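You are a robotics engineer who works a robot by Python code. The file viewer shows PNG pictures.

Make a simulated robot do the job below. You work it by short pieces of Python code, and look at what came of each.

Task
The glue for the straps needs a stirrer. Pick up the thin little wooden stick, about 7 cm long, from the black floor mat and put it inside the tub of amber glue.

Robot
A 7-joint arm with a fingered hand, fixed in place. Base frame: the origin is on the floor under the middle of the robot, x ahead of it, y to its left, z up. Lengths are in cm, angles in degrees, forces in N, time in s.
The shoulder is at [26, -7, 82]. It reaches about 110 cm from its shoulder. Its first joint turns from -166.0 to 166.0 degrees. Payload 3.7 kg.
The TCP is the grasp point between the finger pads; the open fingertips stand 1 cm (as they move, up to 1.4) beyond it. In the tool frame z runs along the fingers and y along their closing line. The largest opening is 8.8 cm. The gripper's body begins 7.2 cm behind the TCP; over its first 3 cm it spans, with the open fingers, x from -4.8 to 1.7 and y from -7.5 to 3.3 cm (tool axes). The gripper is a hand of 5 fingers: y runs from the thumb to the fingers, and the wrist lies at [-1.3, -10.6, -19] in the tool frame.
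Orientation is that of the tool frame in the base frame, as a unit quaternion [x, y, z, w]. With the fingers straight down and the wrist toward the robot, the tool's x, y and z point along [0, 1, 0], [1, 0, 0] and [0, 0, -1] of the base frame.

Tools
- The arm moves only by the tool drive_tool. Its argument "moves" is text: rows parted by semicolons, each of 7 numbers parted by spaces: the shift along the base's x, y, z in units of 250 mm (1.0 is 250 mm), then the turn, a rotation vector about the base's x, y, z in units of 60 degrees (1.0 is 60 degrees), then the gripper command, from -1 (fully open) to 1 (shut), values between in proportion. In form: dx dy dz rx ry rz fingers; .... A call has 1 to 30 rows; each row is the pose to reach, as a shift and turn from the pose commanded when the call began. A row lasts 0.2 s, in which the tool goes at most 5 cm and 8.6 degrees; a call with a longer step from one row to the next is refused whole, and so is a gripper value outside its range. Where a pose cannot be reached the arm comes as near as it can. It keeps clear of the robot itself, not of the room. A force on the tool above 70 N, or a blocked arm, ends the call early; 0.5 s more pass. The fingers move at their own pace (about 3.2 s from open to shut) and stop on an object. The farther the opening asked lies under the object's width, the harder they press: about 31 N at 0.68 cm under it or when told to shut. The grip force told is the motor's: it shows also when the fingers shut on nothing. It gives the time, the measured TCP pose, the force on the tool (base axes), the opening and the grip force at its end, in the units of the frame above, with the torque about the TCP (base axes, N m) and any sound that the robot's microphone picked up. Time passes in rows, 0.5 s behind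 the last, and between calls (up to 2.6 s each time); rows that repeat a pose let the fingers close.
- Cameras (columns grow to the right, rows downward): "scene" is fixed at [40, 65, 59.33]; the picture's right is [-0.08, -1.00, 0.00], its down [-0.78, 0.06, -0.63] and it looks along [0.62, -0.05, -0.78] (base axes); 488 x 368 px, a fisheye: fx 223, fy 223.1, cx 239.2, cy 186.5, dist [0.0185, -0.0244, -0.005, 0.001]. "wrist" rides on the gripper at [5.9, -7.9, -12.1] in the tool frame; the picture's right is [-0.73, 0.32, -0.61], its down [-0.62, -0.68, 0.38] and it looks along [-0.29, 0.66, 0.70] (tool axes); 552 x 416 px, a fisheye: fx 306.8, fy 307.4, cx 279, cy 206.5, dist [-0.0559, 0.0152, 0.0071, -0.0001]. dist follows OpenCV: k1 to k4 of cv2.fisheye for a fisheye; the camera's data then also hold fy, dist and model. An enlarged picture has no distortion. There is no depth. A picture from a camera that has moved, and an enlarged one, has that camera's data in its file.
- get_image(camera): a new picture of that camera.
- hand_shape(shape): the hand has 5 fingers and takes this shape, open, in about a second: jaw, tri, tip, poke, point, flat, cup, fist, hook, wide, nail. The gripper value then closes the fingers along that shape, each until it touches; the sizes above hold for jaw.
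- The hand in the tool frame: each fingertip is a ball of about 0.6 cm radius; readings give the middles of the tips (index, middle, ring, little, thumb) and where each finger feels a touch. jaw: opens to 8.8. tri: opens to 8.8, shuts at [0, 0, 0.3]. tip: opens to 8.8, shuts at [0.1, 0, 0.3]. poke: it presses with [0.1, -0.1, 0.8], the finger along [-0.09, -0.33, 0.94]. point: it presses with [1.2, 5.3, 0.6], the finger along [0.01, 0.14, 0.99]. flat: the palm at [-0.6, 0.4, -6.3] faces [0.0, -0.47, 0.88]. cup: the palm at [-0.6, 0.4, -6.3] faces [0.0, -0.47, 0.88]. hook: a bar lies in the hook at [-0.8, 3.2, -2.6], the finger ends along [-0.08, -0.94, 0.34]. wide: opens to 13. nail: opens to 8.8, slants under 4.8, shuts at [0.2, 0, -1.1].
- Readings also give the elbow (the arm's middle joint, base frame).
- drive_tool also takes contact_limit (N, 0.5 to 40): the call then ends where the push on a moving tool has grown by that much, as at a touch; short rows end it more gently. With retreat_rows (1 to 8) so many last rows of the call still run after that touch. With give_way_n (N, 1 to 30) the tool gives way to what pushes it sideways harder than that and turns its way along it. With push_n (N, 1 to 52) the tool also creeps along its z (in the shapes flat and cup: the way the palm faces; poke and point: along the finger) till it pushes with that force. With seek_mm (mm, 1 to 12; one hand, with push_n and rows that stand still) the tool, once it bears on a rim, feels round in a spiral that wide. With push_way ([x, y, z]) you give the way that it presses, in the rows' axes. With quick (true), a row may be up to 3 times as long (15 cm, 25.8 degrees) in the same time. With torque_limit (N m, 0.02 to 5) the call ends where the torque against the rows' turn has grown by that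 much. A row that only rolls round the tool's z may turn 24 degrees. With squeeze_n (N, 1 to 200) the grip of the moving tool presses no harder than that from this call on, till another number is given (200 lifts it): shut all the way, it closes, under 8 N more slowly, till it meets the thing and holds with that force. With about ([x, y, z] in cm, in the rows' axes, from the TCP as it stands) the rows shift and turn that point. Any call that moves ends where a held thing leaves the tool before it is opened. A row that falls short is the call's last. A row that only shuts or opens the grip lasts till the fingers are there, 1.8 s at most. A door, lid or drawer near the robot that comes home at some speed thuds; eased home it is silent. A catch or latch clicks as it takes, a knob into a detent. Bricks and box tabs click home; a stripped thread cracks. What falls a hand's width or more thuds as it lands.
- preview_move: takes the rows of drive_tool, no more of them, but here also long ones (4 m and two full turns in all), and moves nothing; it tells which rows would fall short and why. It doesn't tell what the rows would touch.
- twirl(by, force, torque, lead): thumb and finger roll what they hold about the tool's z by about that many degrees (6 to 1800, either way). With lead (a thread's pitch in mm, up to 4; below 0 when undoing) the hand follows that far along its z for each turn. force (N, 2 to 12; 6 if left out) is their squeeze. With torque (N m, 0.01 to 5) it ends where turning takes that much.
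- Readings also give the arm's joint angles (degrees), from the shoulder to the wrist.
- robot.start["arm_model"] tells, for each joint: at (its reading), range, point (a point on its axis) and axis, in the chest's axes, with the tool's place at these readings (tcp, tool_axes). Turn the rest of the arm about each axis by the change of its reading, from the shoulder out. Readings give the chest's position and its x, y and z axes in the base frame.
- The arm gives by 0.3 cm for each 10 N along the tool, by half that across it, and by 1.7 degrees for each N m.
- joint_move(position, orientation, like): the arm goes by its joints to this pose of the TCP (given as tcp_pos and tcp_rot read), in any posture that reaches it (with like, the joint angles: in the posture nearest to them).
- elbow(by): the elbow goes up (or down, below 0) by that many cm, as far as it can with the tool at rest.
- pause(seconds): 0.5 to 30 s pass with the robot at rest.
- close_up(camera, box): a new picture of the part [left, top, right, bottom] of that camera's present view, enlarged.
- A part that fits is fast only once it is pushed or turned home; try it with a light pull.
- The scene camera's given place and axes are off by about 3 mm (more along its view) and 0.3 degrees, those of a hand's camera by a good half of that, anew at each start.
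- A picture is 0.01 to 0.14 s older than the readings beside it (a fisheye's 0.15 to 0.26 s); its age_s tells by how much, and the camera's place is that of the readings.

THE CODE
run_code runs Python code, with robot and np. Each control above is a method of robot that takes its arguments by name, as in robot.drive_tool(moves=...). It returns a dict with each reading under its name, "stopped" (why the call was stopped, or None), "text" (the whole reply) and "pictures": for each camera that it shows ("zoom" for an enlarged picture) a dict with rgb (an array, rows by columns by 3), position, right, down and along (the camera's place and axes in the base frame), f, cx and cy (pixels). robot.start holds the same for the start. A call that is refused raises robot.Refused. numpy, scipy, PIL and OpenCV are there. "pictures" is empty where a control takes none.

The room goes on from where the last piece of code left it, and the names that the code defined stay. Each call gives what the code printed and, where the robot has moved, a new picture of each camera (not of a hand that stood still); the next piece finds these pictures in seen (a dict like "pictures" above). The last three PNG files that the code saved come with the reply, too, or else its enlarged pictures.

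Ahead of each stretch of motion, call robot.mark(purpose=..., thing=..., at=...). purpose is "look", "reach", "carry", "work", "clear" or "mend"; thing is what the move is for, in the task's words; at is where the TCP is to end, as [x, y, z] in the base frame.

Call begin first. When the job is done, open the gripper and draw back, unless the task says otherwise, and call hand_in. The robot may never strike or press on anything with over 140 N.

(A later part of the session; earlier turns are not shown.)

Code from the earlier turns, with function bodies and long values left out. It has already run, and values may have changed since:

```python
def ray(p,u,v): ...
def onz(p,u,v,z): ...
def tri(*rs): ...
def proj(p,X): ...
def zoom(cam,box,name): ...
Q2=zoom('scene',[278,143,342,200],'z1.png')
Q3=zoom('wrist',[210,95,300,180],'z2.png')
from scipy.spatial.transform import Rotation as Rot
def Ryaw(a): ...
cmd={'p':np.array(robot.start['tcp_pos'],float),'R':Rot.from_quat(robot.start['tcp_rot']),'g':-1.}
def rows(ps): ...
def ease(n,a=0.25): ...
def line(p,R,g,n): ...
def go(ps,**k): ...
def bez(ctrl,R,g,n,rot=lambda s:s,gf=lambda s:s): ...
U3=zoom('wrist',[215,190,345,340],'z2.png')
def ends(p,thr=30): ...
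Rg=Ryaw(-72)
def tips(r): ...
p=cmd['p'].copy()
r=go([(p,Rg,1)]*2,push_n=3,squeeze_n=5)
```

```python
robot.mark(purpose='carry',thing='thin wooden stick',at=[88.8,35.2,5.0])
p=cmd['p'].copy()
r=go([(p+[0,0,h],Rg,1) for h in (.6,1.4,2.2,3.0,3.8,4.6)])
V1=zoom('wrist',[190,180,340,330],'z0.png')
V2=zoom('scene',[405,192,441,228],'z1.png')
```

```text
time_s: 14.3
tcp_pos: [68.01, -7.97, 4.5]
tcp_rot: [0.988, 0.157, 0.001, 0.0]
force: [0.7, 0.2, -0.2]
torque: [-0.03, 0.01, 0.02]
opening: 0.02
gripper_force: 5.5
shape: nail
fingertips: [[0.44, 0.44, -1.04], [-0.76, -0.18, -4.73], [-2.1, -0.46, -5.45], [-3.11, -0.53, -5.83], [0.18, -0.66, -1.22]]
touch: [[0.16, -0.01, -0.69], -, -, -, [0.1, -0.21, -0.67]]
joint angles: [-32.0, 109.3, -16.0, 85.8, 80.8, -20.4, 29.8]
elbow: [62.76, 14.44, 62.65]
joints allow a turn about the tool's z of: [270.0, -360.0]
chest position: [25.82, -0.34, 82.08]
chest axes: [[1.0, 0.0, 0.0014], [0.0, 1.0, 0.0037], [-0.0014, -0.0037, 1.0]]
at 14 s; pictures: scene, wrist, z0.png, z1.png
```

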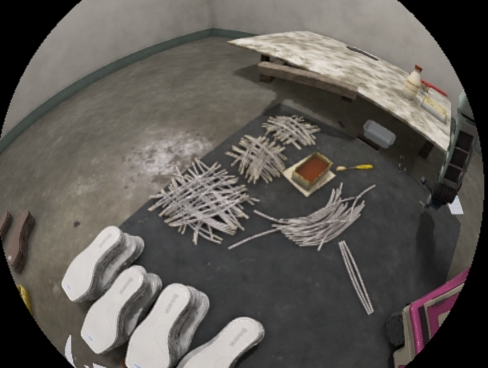

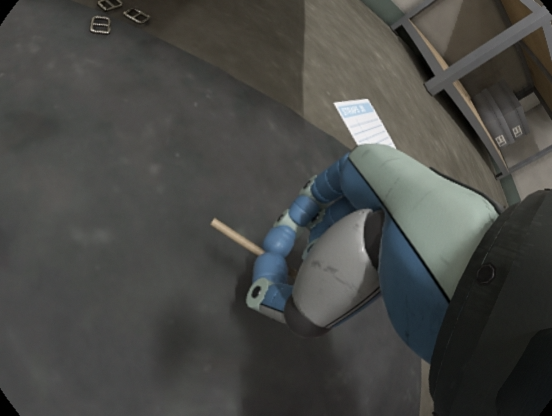

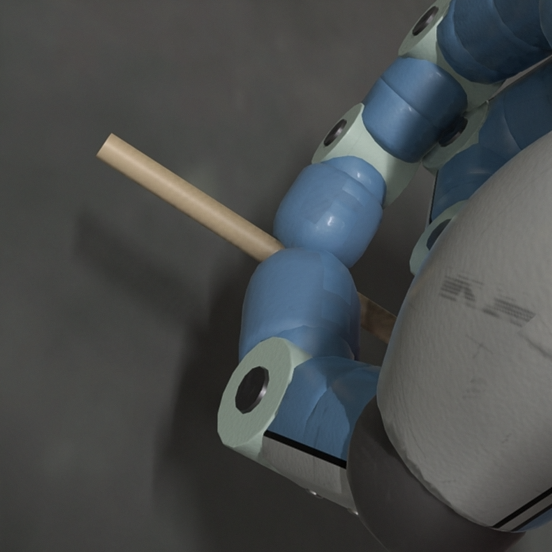

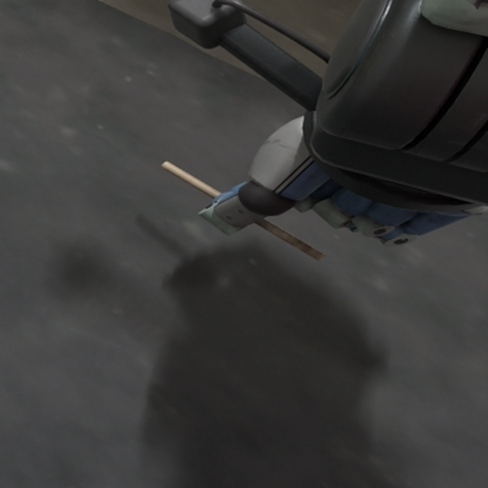

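```python
for z in (5.0,5.5):
    A=np.array([onz(Q2,*q,z) for q in [(112,243),(236,330),(398,188),(277,115)]]);B=np.array([onz(Q3,*q,z) for q in [(158,116),(187,297),(486,365),(450,209)]])
    print(z,A.mean(0),B.mean(0),A,B)
Rt=Rot.from_quat(r['tcp_rot'])
e,_=tri(ray(V1,105,145),ray(V2,164,165));print('end in tool',Rt.inv().apply(e-r['tcp_pos']),_)
for yaw in (37,25):
  for lean in (0,8,-8,15):
    Rr=Ryaw(yaw)*Rot.from_euler('x',lean,degrees=True)
    print(yaw,lean,Rr.apply([0,0,1]),robot.preview_move(moves=rows([([70,0,12],Ryaw(-55),1),([79,16,14],Ryaw(-15),1),([90,34.8,11],Rr,1),([90,34.8,5],Rr,1),([90,34.8,3],Rr,1)]))['text'].split('\n')[0])
```

```text
5.0 [90.2  34.59  5.  ] [90.97 35.09  5.  ] [[88.94 42.34  5.  ]
 [82.95 37.84  5.  ]
 [91.51 26.85  5.  ]
 [97.39 31.33  5.  ]] [[89.68 42.96  5.  ]
 [83.39 38.19  5.  ]
 [92.38 27.29  5.  ]
 [98.44 31.92  5.  ]]
5.5 [89.73 34.87  5.5 ] [90.32 35.16  5.5 ] [[88.49 42.55  5.5 ]
 [82.55 38.09  5.5 ]
 [91.04 27.2   5.5 ]
 [96.86 31.64  5.5 ]] [[89.05 42.94  5.5 ]
 [82.83 38.23  5.5 ]
 [91.72 27.46  5.5 ]
 [97.7  32.03  5.5 ]]
end in tool [3.37 0.4  0.59] [0.17965715562848522, 0.17965715562846452]
37 0 [ 0.  0. -1.] would fall short: row 4, 5 (row 4: joint 2 at its end (1 is at the shoulder); short by 0.8 cm and 0.0 degrees; no clear posture reaches the last pose from here)
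37 8 [-0.11 -0.08 -0.99] would fall short: row 4, 5 (row 4: joint 2 at its end (1 is at the shoulder); short by 1.9 cm and 0.0 degrees; no clear posture reaches the last pose from here)
37 -8 [ 0.11  0.08 -0.99] would fall short: row 4, 5 (row 4: joint 2 at its end (1 is at the shoulder); short by 0.4 cm and 0.0 degrees; no clear posture reaches the last pose from here)
37 15 [-0.21 -0.16 -0.97] would fall short: row 4, 5 (row 4: joint 2 at its end (1 is at the shoulder); short by 3.7 cm and 0.0 degrees; no clear posture reaches the last pose from here)
25 0 [ 0.  0. -1.] would fall short: row 4, 5 (row 4: joint 2 at its end (1 is at the shoulder); short by 0.6 cm and 0.0 degrees; no clear posture reaches the last pose from here)
25 8 [-0.13 -0.06 -0.99] would fall short: row 4, 5 (row 4: joint 2 at its end (1 is at the shoulder); short by 1.7 cm and 0.0 degrees; no clear posture reaches the last pose from here)
25 -8 [ 0.13  0.06 -0.99] would fall short: row 4, 5 (row 4: joint 2 at its end (1 is at the shoulder); short by 0.4 cm and 0.0 degrees; no clear posture reaches the last pose from here)
25 15 [-0.23 -0.11 -0.97] would fall short: row 4, 5 (row 4: joint 2 at its end (1 is at the shoulder); short by 3.2 cm and 0.0 degrees; no clear posture reaches the last pose from here)
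at 14 s; pictures: scene, wrist
```

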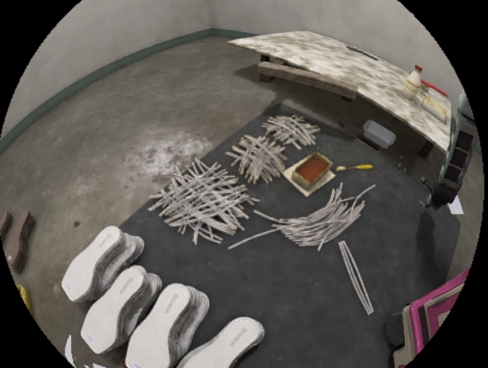

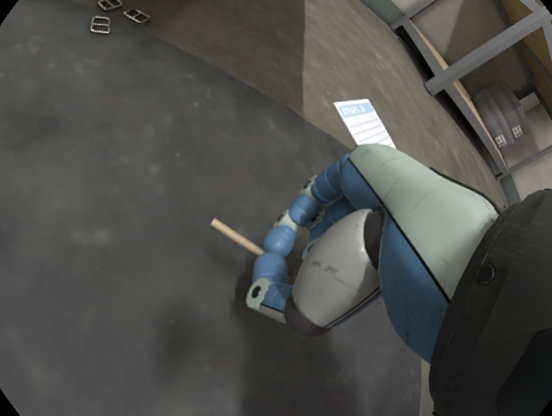

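```python
import re
zs=np.arange(7,1.9,-.5)
def lowest(xy,Rr):
    t=robot.preview_move(moves=rows([([70,0,12],Ryaw(-55),1),([79,16,14],Ryaw(-20),1),([*xy,11],Rr,1)]+[([*xy,z],Rr,1) for z in zs]))['text']
    m=re.search(r'short: row (\d+)',t)
    return (2.0,'') if not m else (zs[int(m[1])-4]+.5 if int(m[1])>=4 else 99,t.split('(row')[1][:45])
for yaw in (37,20,5):
  for lean in (0,-6,-12):
    for roll in (0,-10,10):
        Rr=Ryaw(yaw)*Rot.from_euler('xy',[lean,roll],degrees=True)
        print(yaw,lean,roll,lowest([89.8,34.8],Rr))
```

```text
37 0 0 (np.float64(5.5), ' 8: joint 2 at its end (1 is at the shoulder)')
37 0 -10 (np.float64(5.5), ' 8: joint 2 at its end (1 is at the shoulder)')
37 0 10 (np.float64(7.5), ' 4: joint 2 at its end (1 is at the shoulder)')
37 -6 0 (np.float64(5.0), ' 9: joint 2 at its end (1 is at the shoulder)')
37 -6 -10 (np.float64(5.0), ' 9: joint 2 at its end (1 is at the shoulder)')
37 -6 10 (np.float64(6.0), ' 7: joint 2 at its end (1 is at the shoulder)')
37 -12 0 (np.float64(5.5), ' 8: joint 2 at its end (1 is at the shoulder)')
37 -12 -10 (np.float64(5.5), ' 8: joint 2 at its end (1 is at the shoulder)')
37 -12 10 (np.float64(6.0), ' 7: joint 2 at its end (1 is at the shoulder)')
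20 0 0 (np.float64(6.0), ' 7: joint 2 at its end (1 is at the shoulder)')
20 0 -10 (np.float64(6.0), ' 7: joint 2 at its end (1 is at the shoulder)')
20 0 10 (np.float64(5.0), ' 9: joint 2 at its end (1 is at the shoulder)')
20 -6 0 (np.float64(5.0), ' 9: joint 2 at its end (1 is at the shoulder)')
20 -6 -10 (np.float64(6.0), ' 7: joint 2 at its end (1 is at the shoulder)')
20 -6 10 (np.float64(5.0), ' 9: joint 2 at its end (1 is at the shoulder)')
20 -12 0 (np.float64(5.5), ' 8: joint 2 at its end (1 is at the shoulder)')
20 -12 -10 (np.float64(6.0), ' 7: joint 2 at its end (1 is at the shoulder)')
20 -12 10 (np.float64(5.5), ' 8: joint 2 at its end (1 is at the shoulder)')
5 0 0 (np.float64(6.0), ' 7: joint 2 at its end (1 is at the shoulder)')
5 0 -10 (np.float64(7.5), ' 4: joint 2 at its end (1 is at the shoulder)')
5 0 10 (np.float64(5.0), ' 9: joint 2 at its end (1 is at the shoulder)')
5 -6 0 (np.float64(6.0), ' 7: joint 2 at its end (1 is at the shoulder)')
5 -6 -10 (np.float64(7.0), ' 5: joint 2 at its end (1 is at the shoulder)')
5 -6 10 (np.float64(5.0), ' 9: joint 2 at its end (1 is at the shoulder)')
5 -12 0 (np.float64(6.0), ' 7: joint 2 at its end (1 is at the shoulder)')
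5 -12 -10 (np.float64(7.5), ' 4: joint 2 at its end (1 is at the shoulder)')
5 -12 10 (np.float64(5.5), ' 8: joint 2 at its end (1 is at the shoulder)')
at 14 s; pictures: scene, wrist
```

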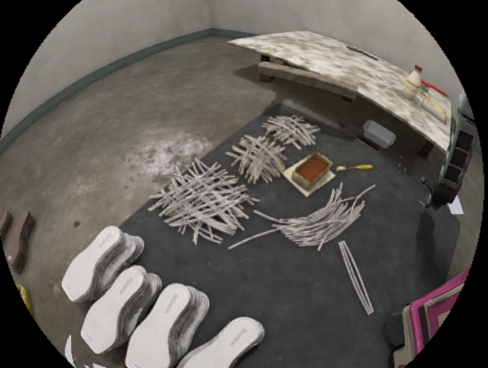

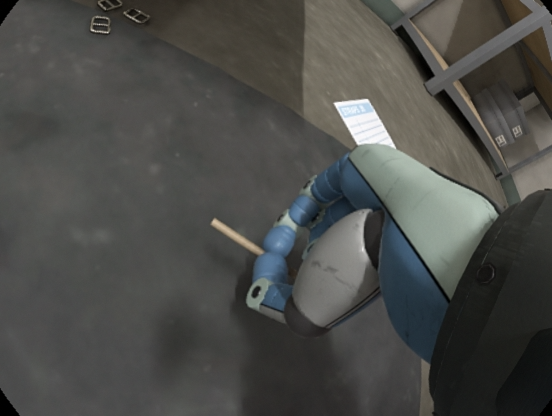

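```python
Rr=Ryaw(33)*Rot.from_euler('x',-6,degrees=True)
ps=bez([[68.5,-4,15],[82,22,16],[89.2,34.3,9.5]],Rr,1,24,rot=lambda s:np.clip((s-.03)/.97,0,1))
pv=robot.preview_move(moves=rows(ps))['text'];print(pv)
robot.mark(purpose='carry',thing='thin wooden stick',at=[89.2,34.3,4.6])
if 'every row' in pv:
    r=go(ps)
    V1=zoom('wrist',[120,130,380,390],'z0.png')
    V2=zoom('scene',[278,133,348,203],'z1.png')
```

```text
len 50.745667378606434 max step 2.8190203941517926 6.020644636310104
every row is in reach
fingertips at the last pose, as now bent (base frame): [[89.2, 34.8, 10.6], [88.9, 33.3, 14.1], [89.5, 32.0, 14.8], [89.9, 31.1, 15.2], [88.3, 34.0, 10.6]]
time_s: 20.0
tcp_pos: [89.07, 34.34, 9.64]
tcp_rot: [0.478, 0.877, 0.048, 0.024]
force: [0.8, 0.6, 0.1]
torque: [-0.01, 0.05, 0.02]
opening: 0.03
gripper_force: 5.0
shape: nail
fingertips: [[0.44, 0.44, -1.04], [-0.76, -0.18, -4.73], [-2.1, -0.46, -5.45], [-3.11, -0.53, -5.83], [0.18, -0.66, -1.22]]
touch: [[0.21, 0.07, -0.66], -, -, -, [0.34, -0.34, -0.78]]
joint angles: [-38.8, 108.9, -12.9, 49.0, -6.3, -20.7, 21.6]
elbow: [59.72, 19.15, 63.05]
joints allow a turn about the tool's z of: [20.0, -50.0]
chest position: [25.82, -0.31, 82.08]
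chest axes: [[1.0, 0.0, 0.0014], [0.0, 1.0, 0.0034], [-0.0014, -0.0034, 1.0]]
at 20 s; pictures: scene, wrist, z0.png, z1.png
```

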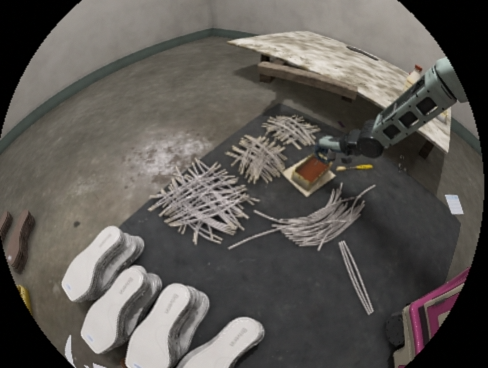

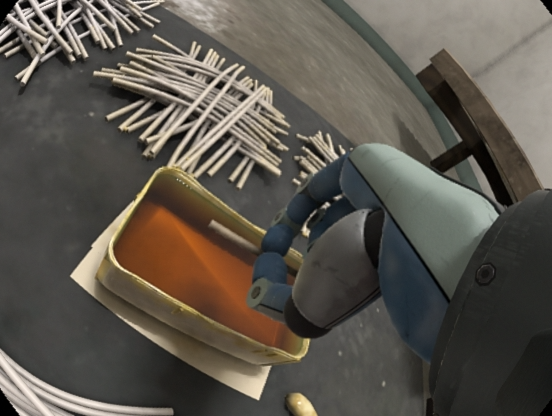

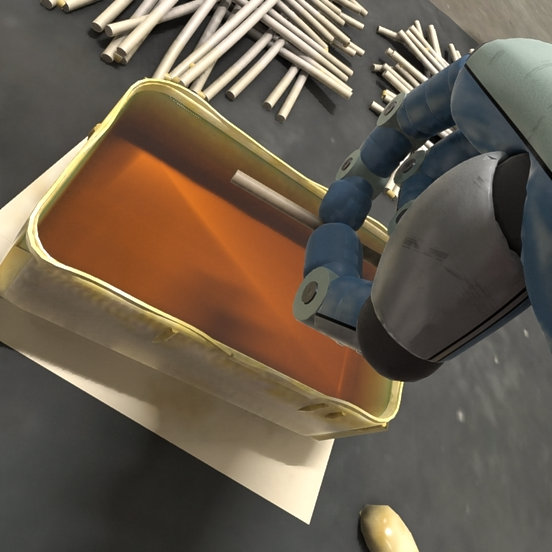

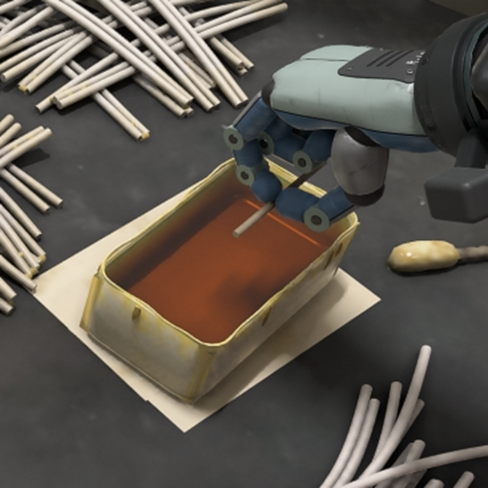

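```python
for n,a,b,c in [('A',(112,243),(158,116),(143,82)),('B',(236,330),(187,297),(32,243)),('C',(398,188),(486,365),(389,422)),('pap',(425,277),(439,494),(309,524))]:
    print(n,tri(ray(Q2,*a),ray(V1,*c)),tri(ray(Q3,*b),ray(V1,*c)))
Rt=Rot.from_quat(r['tcp_rot'])
e,_=tri(ray(V1,236,176),ray(V2,236,234));print('end',e,_)
for z in (5,5.5):
    A,B,C=[onz(V1,*q,z) for q in [(143,82),(32,243),(389,422)]];print(A,B,C,(A+C)/2)
    print([Ryaw(38).inv().apply(onz(V1,*q,z)-r['tcp_pos']) for q in [(200,340),(100,285),(300,385),(260,148),(200,102),(85,150)]])
for xy in ([89.2,34.3],[89.6,34.6],[89.9,34.2]):
    print(xy,robot.preview_move(moves=rows([([*xy,z],Rr,1) for z in (8,7,6,5.5,5.2,5,4.8,4.6,4.4,4.2,4)]))['text'].split('\n')[0])
```

```text
A (array([88.38, 42.54,  5.46]), [0.10451266023733194, 0.1045126602373433]) (array([88.48, 42.73,  5.59]), [0.33887163393833686, 0.33887163393833764])
B (array([82.96, 37.95,  5.14]), [0.117102827579213, 0.11710282757923712]) (array([83.11, 38.11,  5.18]), [0.10772731125973545, 0.1077273112597196])
C (array([90.4 , 27.78,  6.35]), [0.12844344137395508, 0.12844344137394778]) (array([90.58, 27.76,  6.34]), [0.01950390877794963, 0.01950390877795219])
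pap (array([89.54, 24.66,  0.31]), [0.21021874090763099, 0.21021874090763162]) (array([89.35, 25.09,  0.89]), [0.006344956046971748, 0.006344956046979128])
end [86.49 36.83  9.92] [0.12163560329808731, 0.12163560329809056]
[88.56 42.74  5.  ] [83.11 38.06  5.  ] [91.72 27.19  5.  ] [90.14 34.97  5.  ]
[array([ 0.93, -2.72,  4.64]), array([ 4.42, -2.59,  4.64]), array([-3.05, -2.57,  4.64]), array([1.72, 5.39, 4.64]), array([4.79, 5.59, 4.64]), array([7.03, 1.  , 4.64])]
[88.23 42.46  5.5 ] [82.96 37.93  5.5 ] [91.29 27.41  5.5 ] [89.76 34.94  5.5 ]
[array([ 1.11, -2.91,  4.14]), array([ 4.49, -2.79,  4.14]), array([-2.75, -2.77,  4.14]), array([1.87, 4.94, 4.14]), array([4.84, 5.14, 4.14]), array([7.01, 0.69, 4.14])]
[89.2, 34.3] would fall short: row 9, 10, 11 (row 9: joint 2 at its end (1 is at the shoulder); short by 0.3 cm and 0.0 degrees; no clear posture reaches the last pose from here)
[89.6, 34.6] would fall short: row 8, 9, 10, 11 (row 8: joint 2 at its end (1 is at the shoulder); short by 0.4 cm and 0.0 degrees; no clear posture reaches the last pose from here)
[89.9, 34.2] would fall short: row 8, 9, 10, 11 (row 8: joint 2 at its end (1 is at the shoulder); short by 0.4 cm and 0.0 degrees; no clear posture reaches the last pose from here)
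at 20 s; pictures: scene, wrist
```

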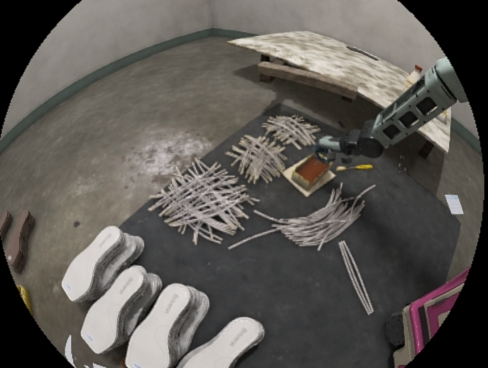

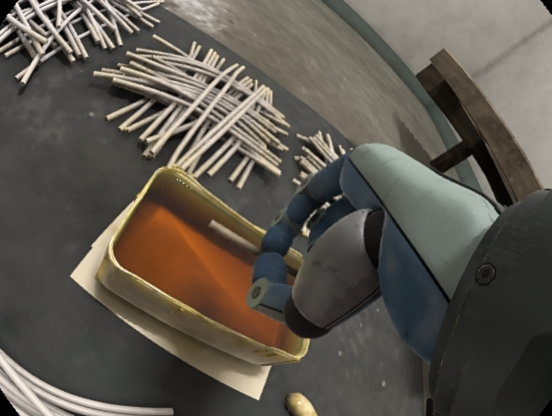

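```python
for n,a,b in [('thumb joint',(311,291),(316,218)),('idx dip',(347,165),(245,175)),('idx pip',(391,112),(232,138)),('thumb ball',(392,335),(361,183))]:
    x,e=tri(ray(V1,*a),ray(V2,*b));print(n,Rt.inv().apply(x-r['tcp_pos']),Ryaw(38).inv().apply(x-r['tcp_pos']),e)
def onplane(p,u,v,xt,tcp,R):
    o,d=ray(p,u,v);o=R.inv().apply(o-tcp);d=R.inv().apply(d);return o+d*(xt-o[0])/d[0]
for q in [(311,291),(298,318),(294,305),(322,268)]: print(onplane(V1,*q,0.85,r['tcp_pos'],Rt))
print('open 1.45');
for q in [(172,405),(140,462),(135,435),(200,353)]: print(onplane(U3,*q,0.8,np.array([66.9,-7.05,9.83]),Rot.from_quat([0.986,0.165,0.001,0.001])))
for xy in ([90.0,35.0],[90.4,34.5]):
    print(xy,robot.preview_move(moves=rows([([*xy,z],Rr,1) for z in (8,7,6,5.6,5.4,5.2,5,4.8,4.6)]))['text'].split('\n')[0])
```

```text
thumb joint [ 0.94 -3.09 -2.12] [ 1.23 -3.2  -1.78] [0.08420649503936957, 0.08420649503936976]
idx dip [ 1.16  1.15 -1.5 ] [ 1.06  1.08 -1.62] [0.04259832339928775, 0.042598323399298886]
idx pip [ 1.14  2.71 -2.83] [ 0.9   2.48 -3.1 ] [0.003390717997548706, 0.003390717997564559]
thumb ball [ 0.18 -3.95 -4.73] [ 0.56 -4.4  -4.28] [0.15243642631085486, 0.15243642631083837]
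[ 0.85 -2.95 -2.03]
[ 0.85 -3.63 -1.97]
[ 0.85 -3.22 -1.49]
[ 0.85 -2.34 -2.09]
open 1.45
[ 0.8  -3.34 -1.75]
[ 0.8  -4.   -1.57]
[ 0.8  -3.62 -1.17]
[ 0.8  -2.69 -1.89]
[90.0, 35.0] would fall short: row 7, 8, 9 (row 7: joint 2 at its end (1 is at the shoulder); short by 0.4 cm and 0.0 degrees; no clear posture reaches the last pose from here)
[90.4, 34.5] would fall short: row 7, 8, 9 (row 7: joint 2 at its end (1 is at the shoulder); short by 0.5 cm and 0.0 degrees; no clear posture reaches the last pose from here)
at 20 s; pictures: scene, wrist
```

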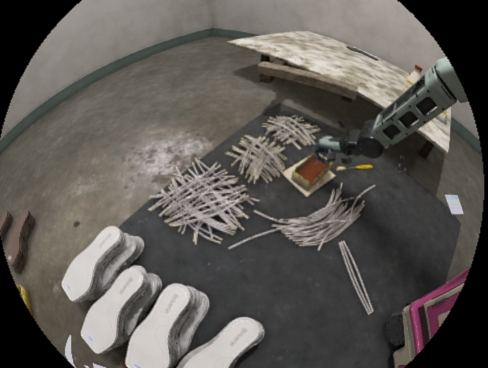

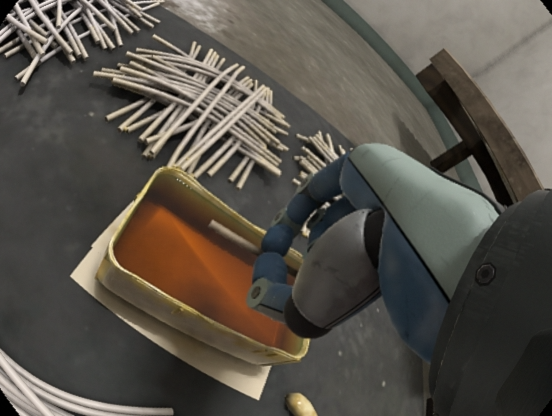

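```python
tgt=[89.9,34.8,5.2]
ps=line(tgt,Rr,1,8)
pv=robot.preview_move(moves=rows(ps))['text'];print(pv)
robot.mark(purpose='carry',thing='thin wooden stick',at=tgt)
if 'every row' in pv:
    r=go(ps,contact_limit=4)
    V1=zoom('wrist',[120,110,380,370],'z0.png')
    V2=zoom('scene',[278,133,348,203],'z1.png')
```

```text
every row is in reach
fingertips at the last pose, as now bent (base frame): [[89.9, 35.3, 6.3], [89.6, 33.8, 9.8], [90.2, 32.5, 10.5], [90.6, 31.6, 10.9], [89.0, 34.5, 6.3]]
time_s: 22.5
tcp_pos: [89.88, 34.76, 5.42]
tcp_rot: [0.477, 0.877, 0.044, 0.026]
force: [-0.1, -0.3, -0.2]
torque: [-0.03, -0.04, 0.04]
opening: 0.03
gripper_force: 4.9
shape: nail
fingertips: [[0.44, 0.44, -1.04], [-0.76, -0.18, -4.73], [-2.1, -0.46, -5.45], [-3.11, -0.53, -5.83], [0.18, -0.66, -1.22]]
touch: [[0.18, -0.01, -0.75], -, -, -, [0.26, -0.32, -0.86]]
joint angles: [-33.3, 118.3, -3.0, 30.9, -2.5, -12.0, 5.4]
elbow: [58.47, 14.43, 55.97]
joints allow a turn about the tool's z of: [0.0, 0.0]
chest position: [25.82, -0.31, 82.08]
chest axes: [[1.0, 0.0001, 0.0014], [-0.0001, 1.0, 0.0035], [-0.0014, -0.0035, 1.0]]
at 23 s; pictures: scene, wrist, z0.png, z1.png
```

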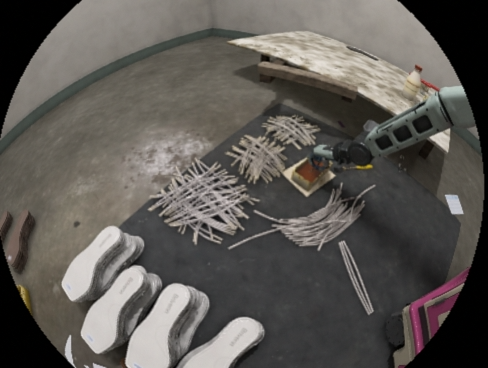

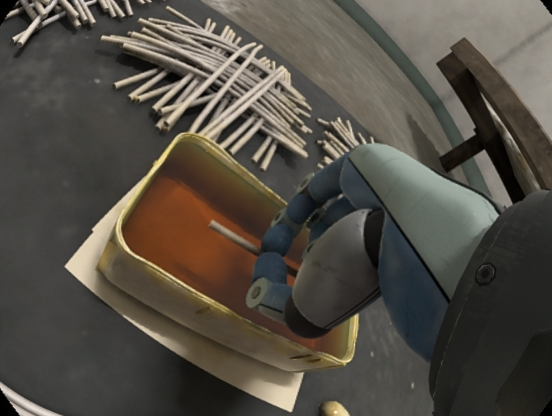

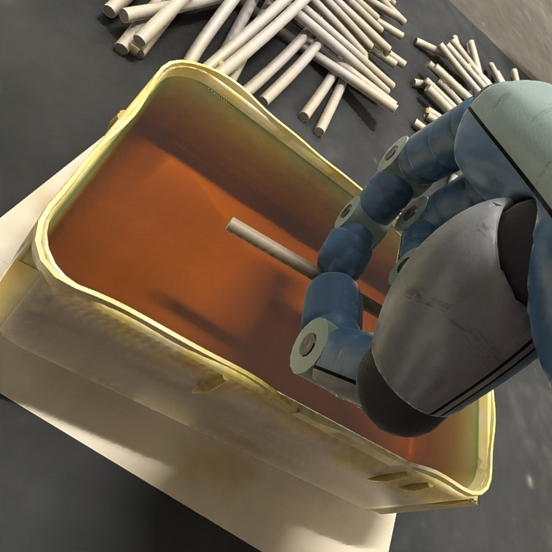

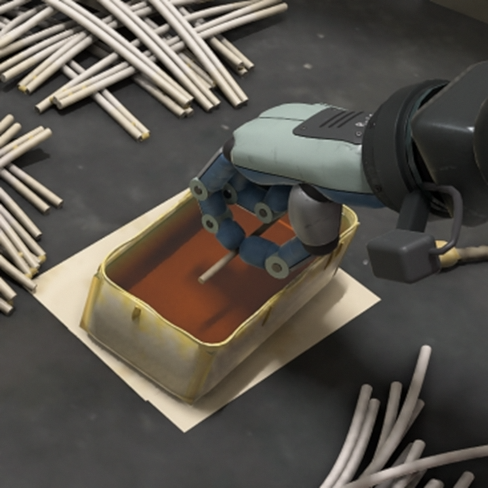

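```python
robot.mark(purpose='clear',thing='thin wooden stick',at=tgt)
r=go([(cmd['p'].copy(),Rr,.66)])
V1=zoom('wrist',[120,110,380,370],'z0.png')
V2=zoom('scene',[278,133,348,203],'z1.png')
```

```text
time_s: 24.2
tcp_pos: [89.89, 34.75, 5.42]
tcp_rot: [0.477, 0.877, 0.045, 0.026]
force: [-0.7, 0.5, -0.1]
mean force: [-0.14, -0.09, 0.0]
torque: [-0.02, 0.01, -0.02]
opening: 1.56
gripper_force: 0.0
shape: nail
fingertips: [[0.13, 1.44, -1.1], [-0.68, -0.29, -4.0], [-2.15, -0.59, -4.77], [-3.15, -0.54, -5.12], [0.15, -1.37, -1.13]]
joint angles: [-33.3, 118.3, -3.0, 30.9, -2.6, -12.0, 5.5]
elbow: [58.47, 14.43, 55.97]
joints allow a turn about the tool's z of: [0.0, 0.0]
chest position: [25.82, -0.31, 82.08]
chest axes: [[1.0, 0.0, 0.0014], [0.0, 1.0, 0.0035], [-0.0014, -0.0035, 1.0]]
at 24 s; pictures: scene, wrist, z0.png, z1.png
```

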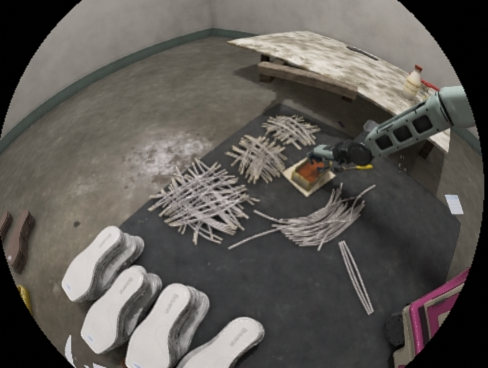

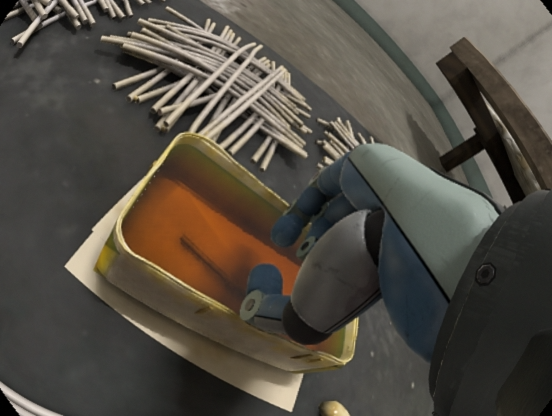

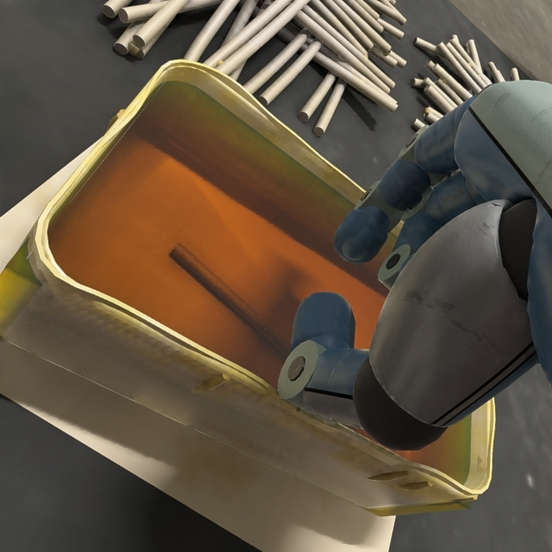

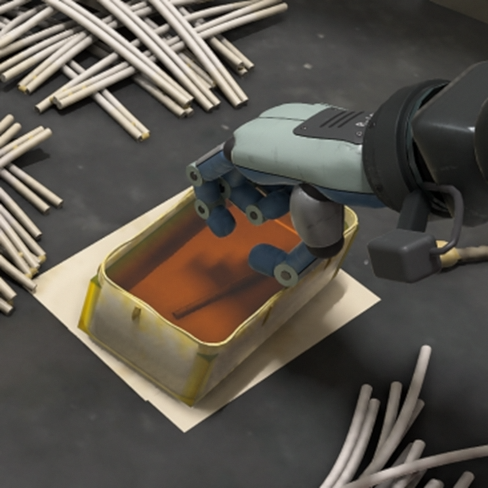

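```python
end=[83,30.5,22]
ps=bez([[89,34.3,14],end],Rr,-1,14,gf=lambda s:np.clip((s-.15)/.85,0,1))
pv=robot.preview_move(moves=rows(ps))['text'];print(pv)
robot.mark(purpose='clear',thing='tub of amber glue',at=end)
if 'every row' in pv:
    r=go(ps)
    Wn=robot.get_image(camera='wrist')['pictures']['wrist'];u,v=proj(Wn,[90,35,3])
    V1=zoom('wrist',[int(u-85),int(v-85),int(u+85),int(v+85)],'z0.png')
    V2=zoom('scene',[278,143,342,200],'z1.png')
```

```text
len 18.96348461717261 max step 1.8058612999980261 0.0
every row is in reach
fingertips at the last pose, as now bent (base frame): [[83.9, 31.3, 23.2], [82.7, 29.5, 25.9], [83.2, 28.1, 26.6], [83.7, 27.3, 27.1], [81.6, 29.8, 23.0]]
time_s: 27.4
tcp_pos: [83.03, 30.43, 22.01]
tcp_rot: [0.477, 0.877, 0.045, 0.026]
force: [0.5, -0.2, 0.4]
torque: [-0.02, 0.01, 0.01]
opening: 8.3
gripper_force: 0.1
shape: nail
fingertips: [[-0.02, 4.94, 0.22], [-0.68, -0.29, -4.0], [-2.15, -0.59, -4.77], [-3.15, -0.54, -5.12], [-0.06, -5.03, 0.08]]
joint angles: [-34.7, 87.3, -3.0, 86.1, -1.5, -36.1, 4.3]
elbow: [64.53, 19.39, 79.94]
joints allow a turn about the tool's z of: [330.0, -330.0]
chest position: [25.82, -0.31, 82.08]
chest axes: [[1.0, 0.0, 0.0014], [0.0, 1.0, 0.0034], [-0.0014, -0.0034, 1.0]]
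at 27 s; pictures: scene, wrist, z0.png, z1.png
```

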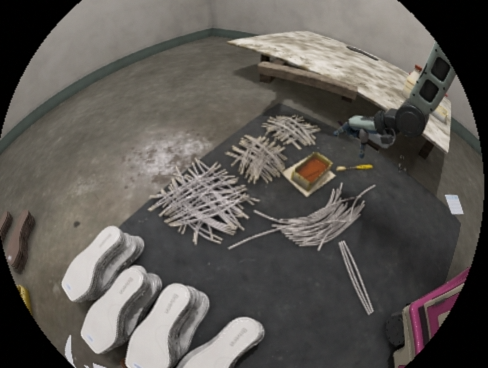

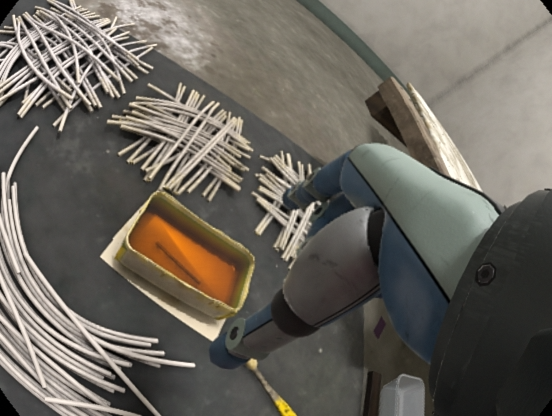

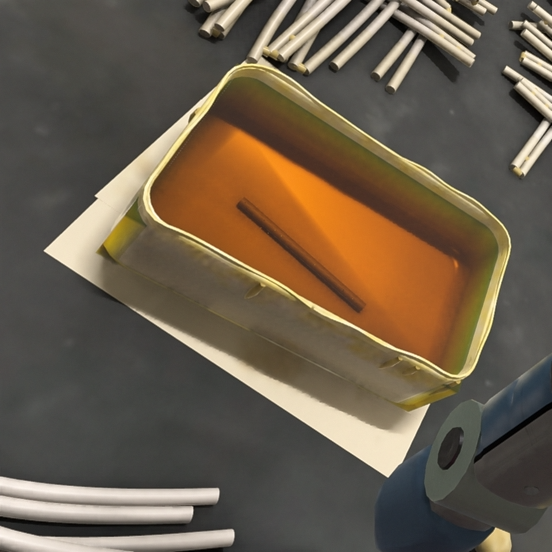

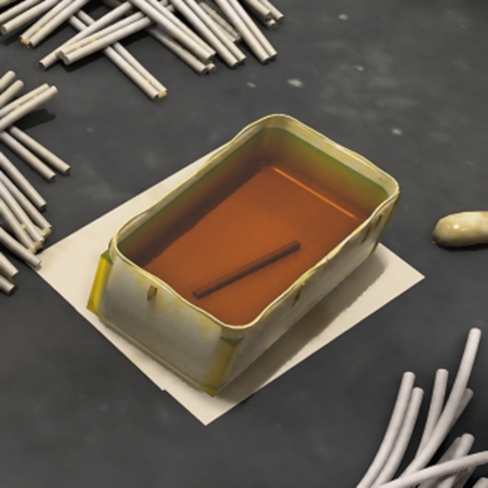

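Request:
hand_in()

```text
Handed in.
```

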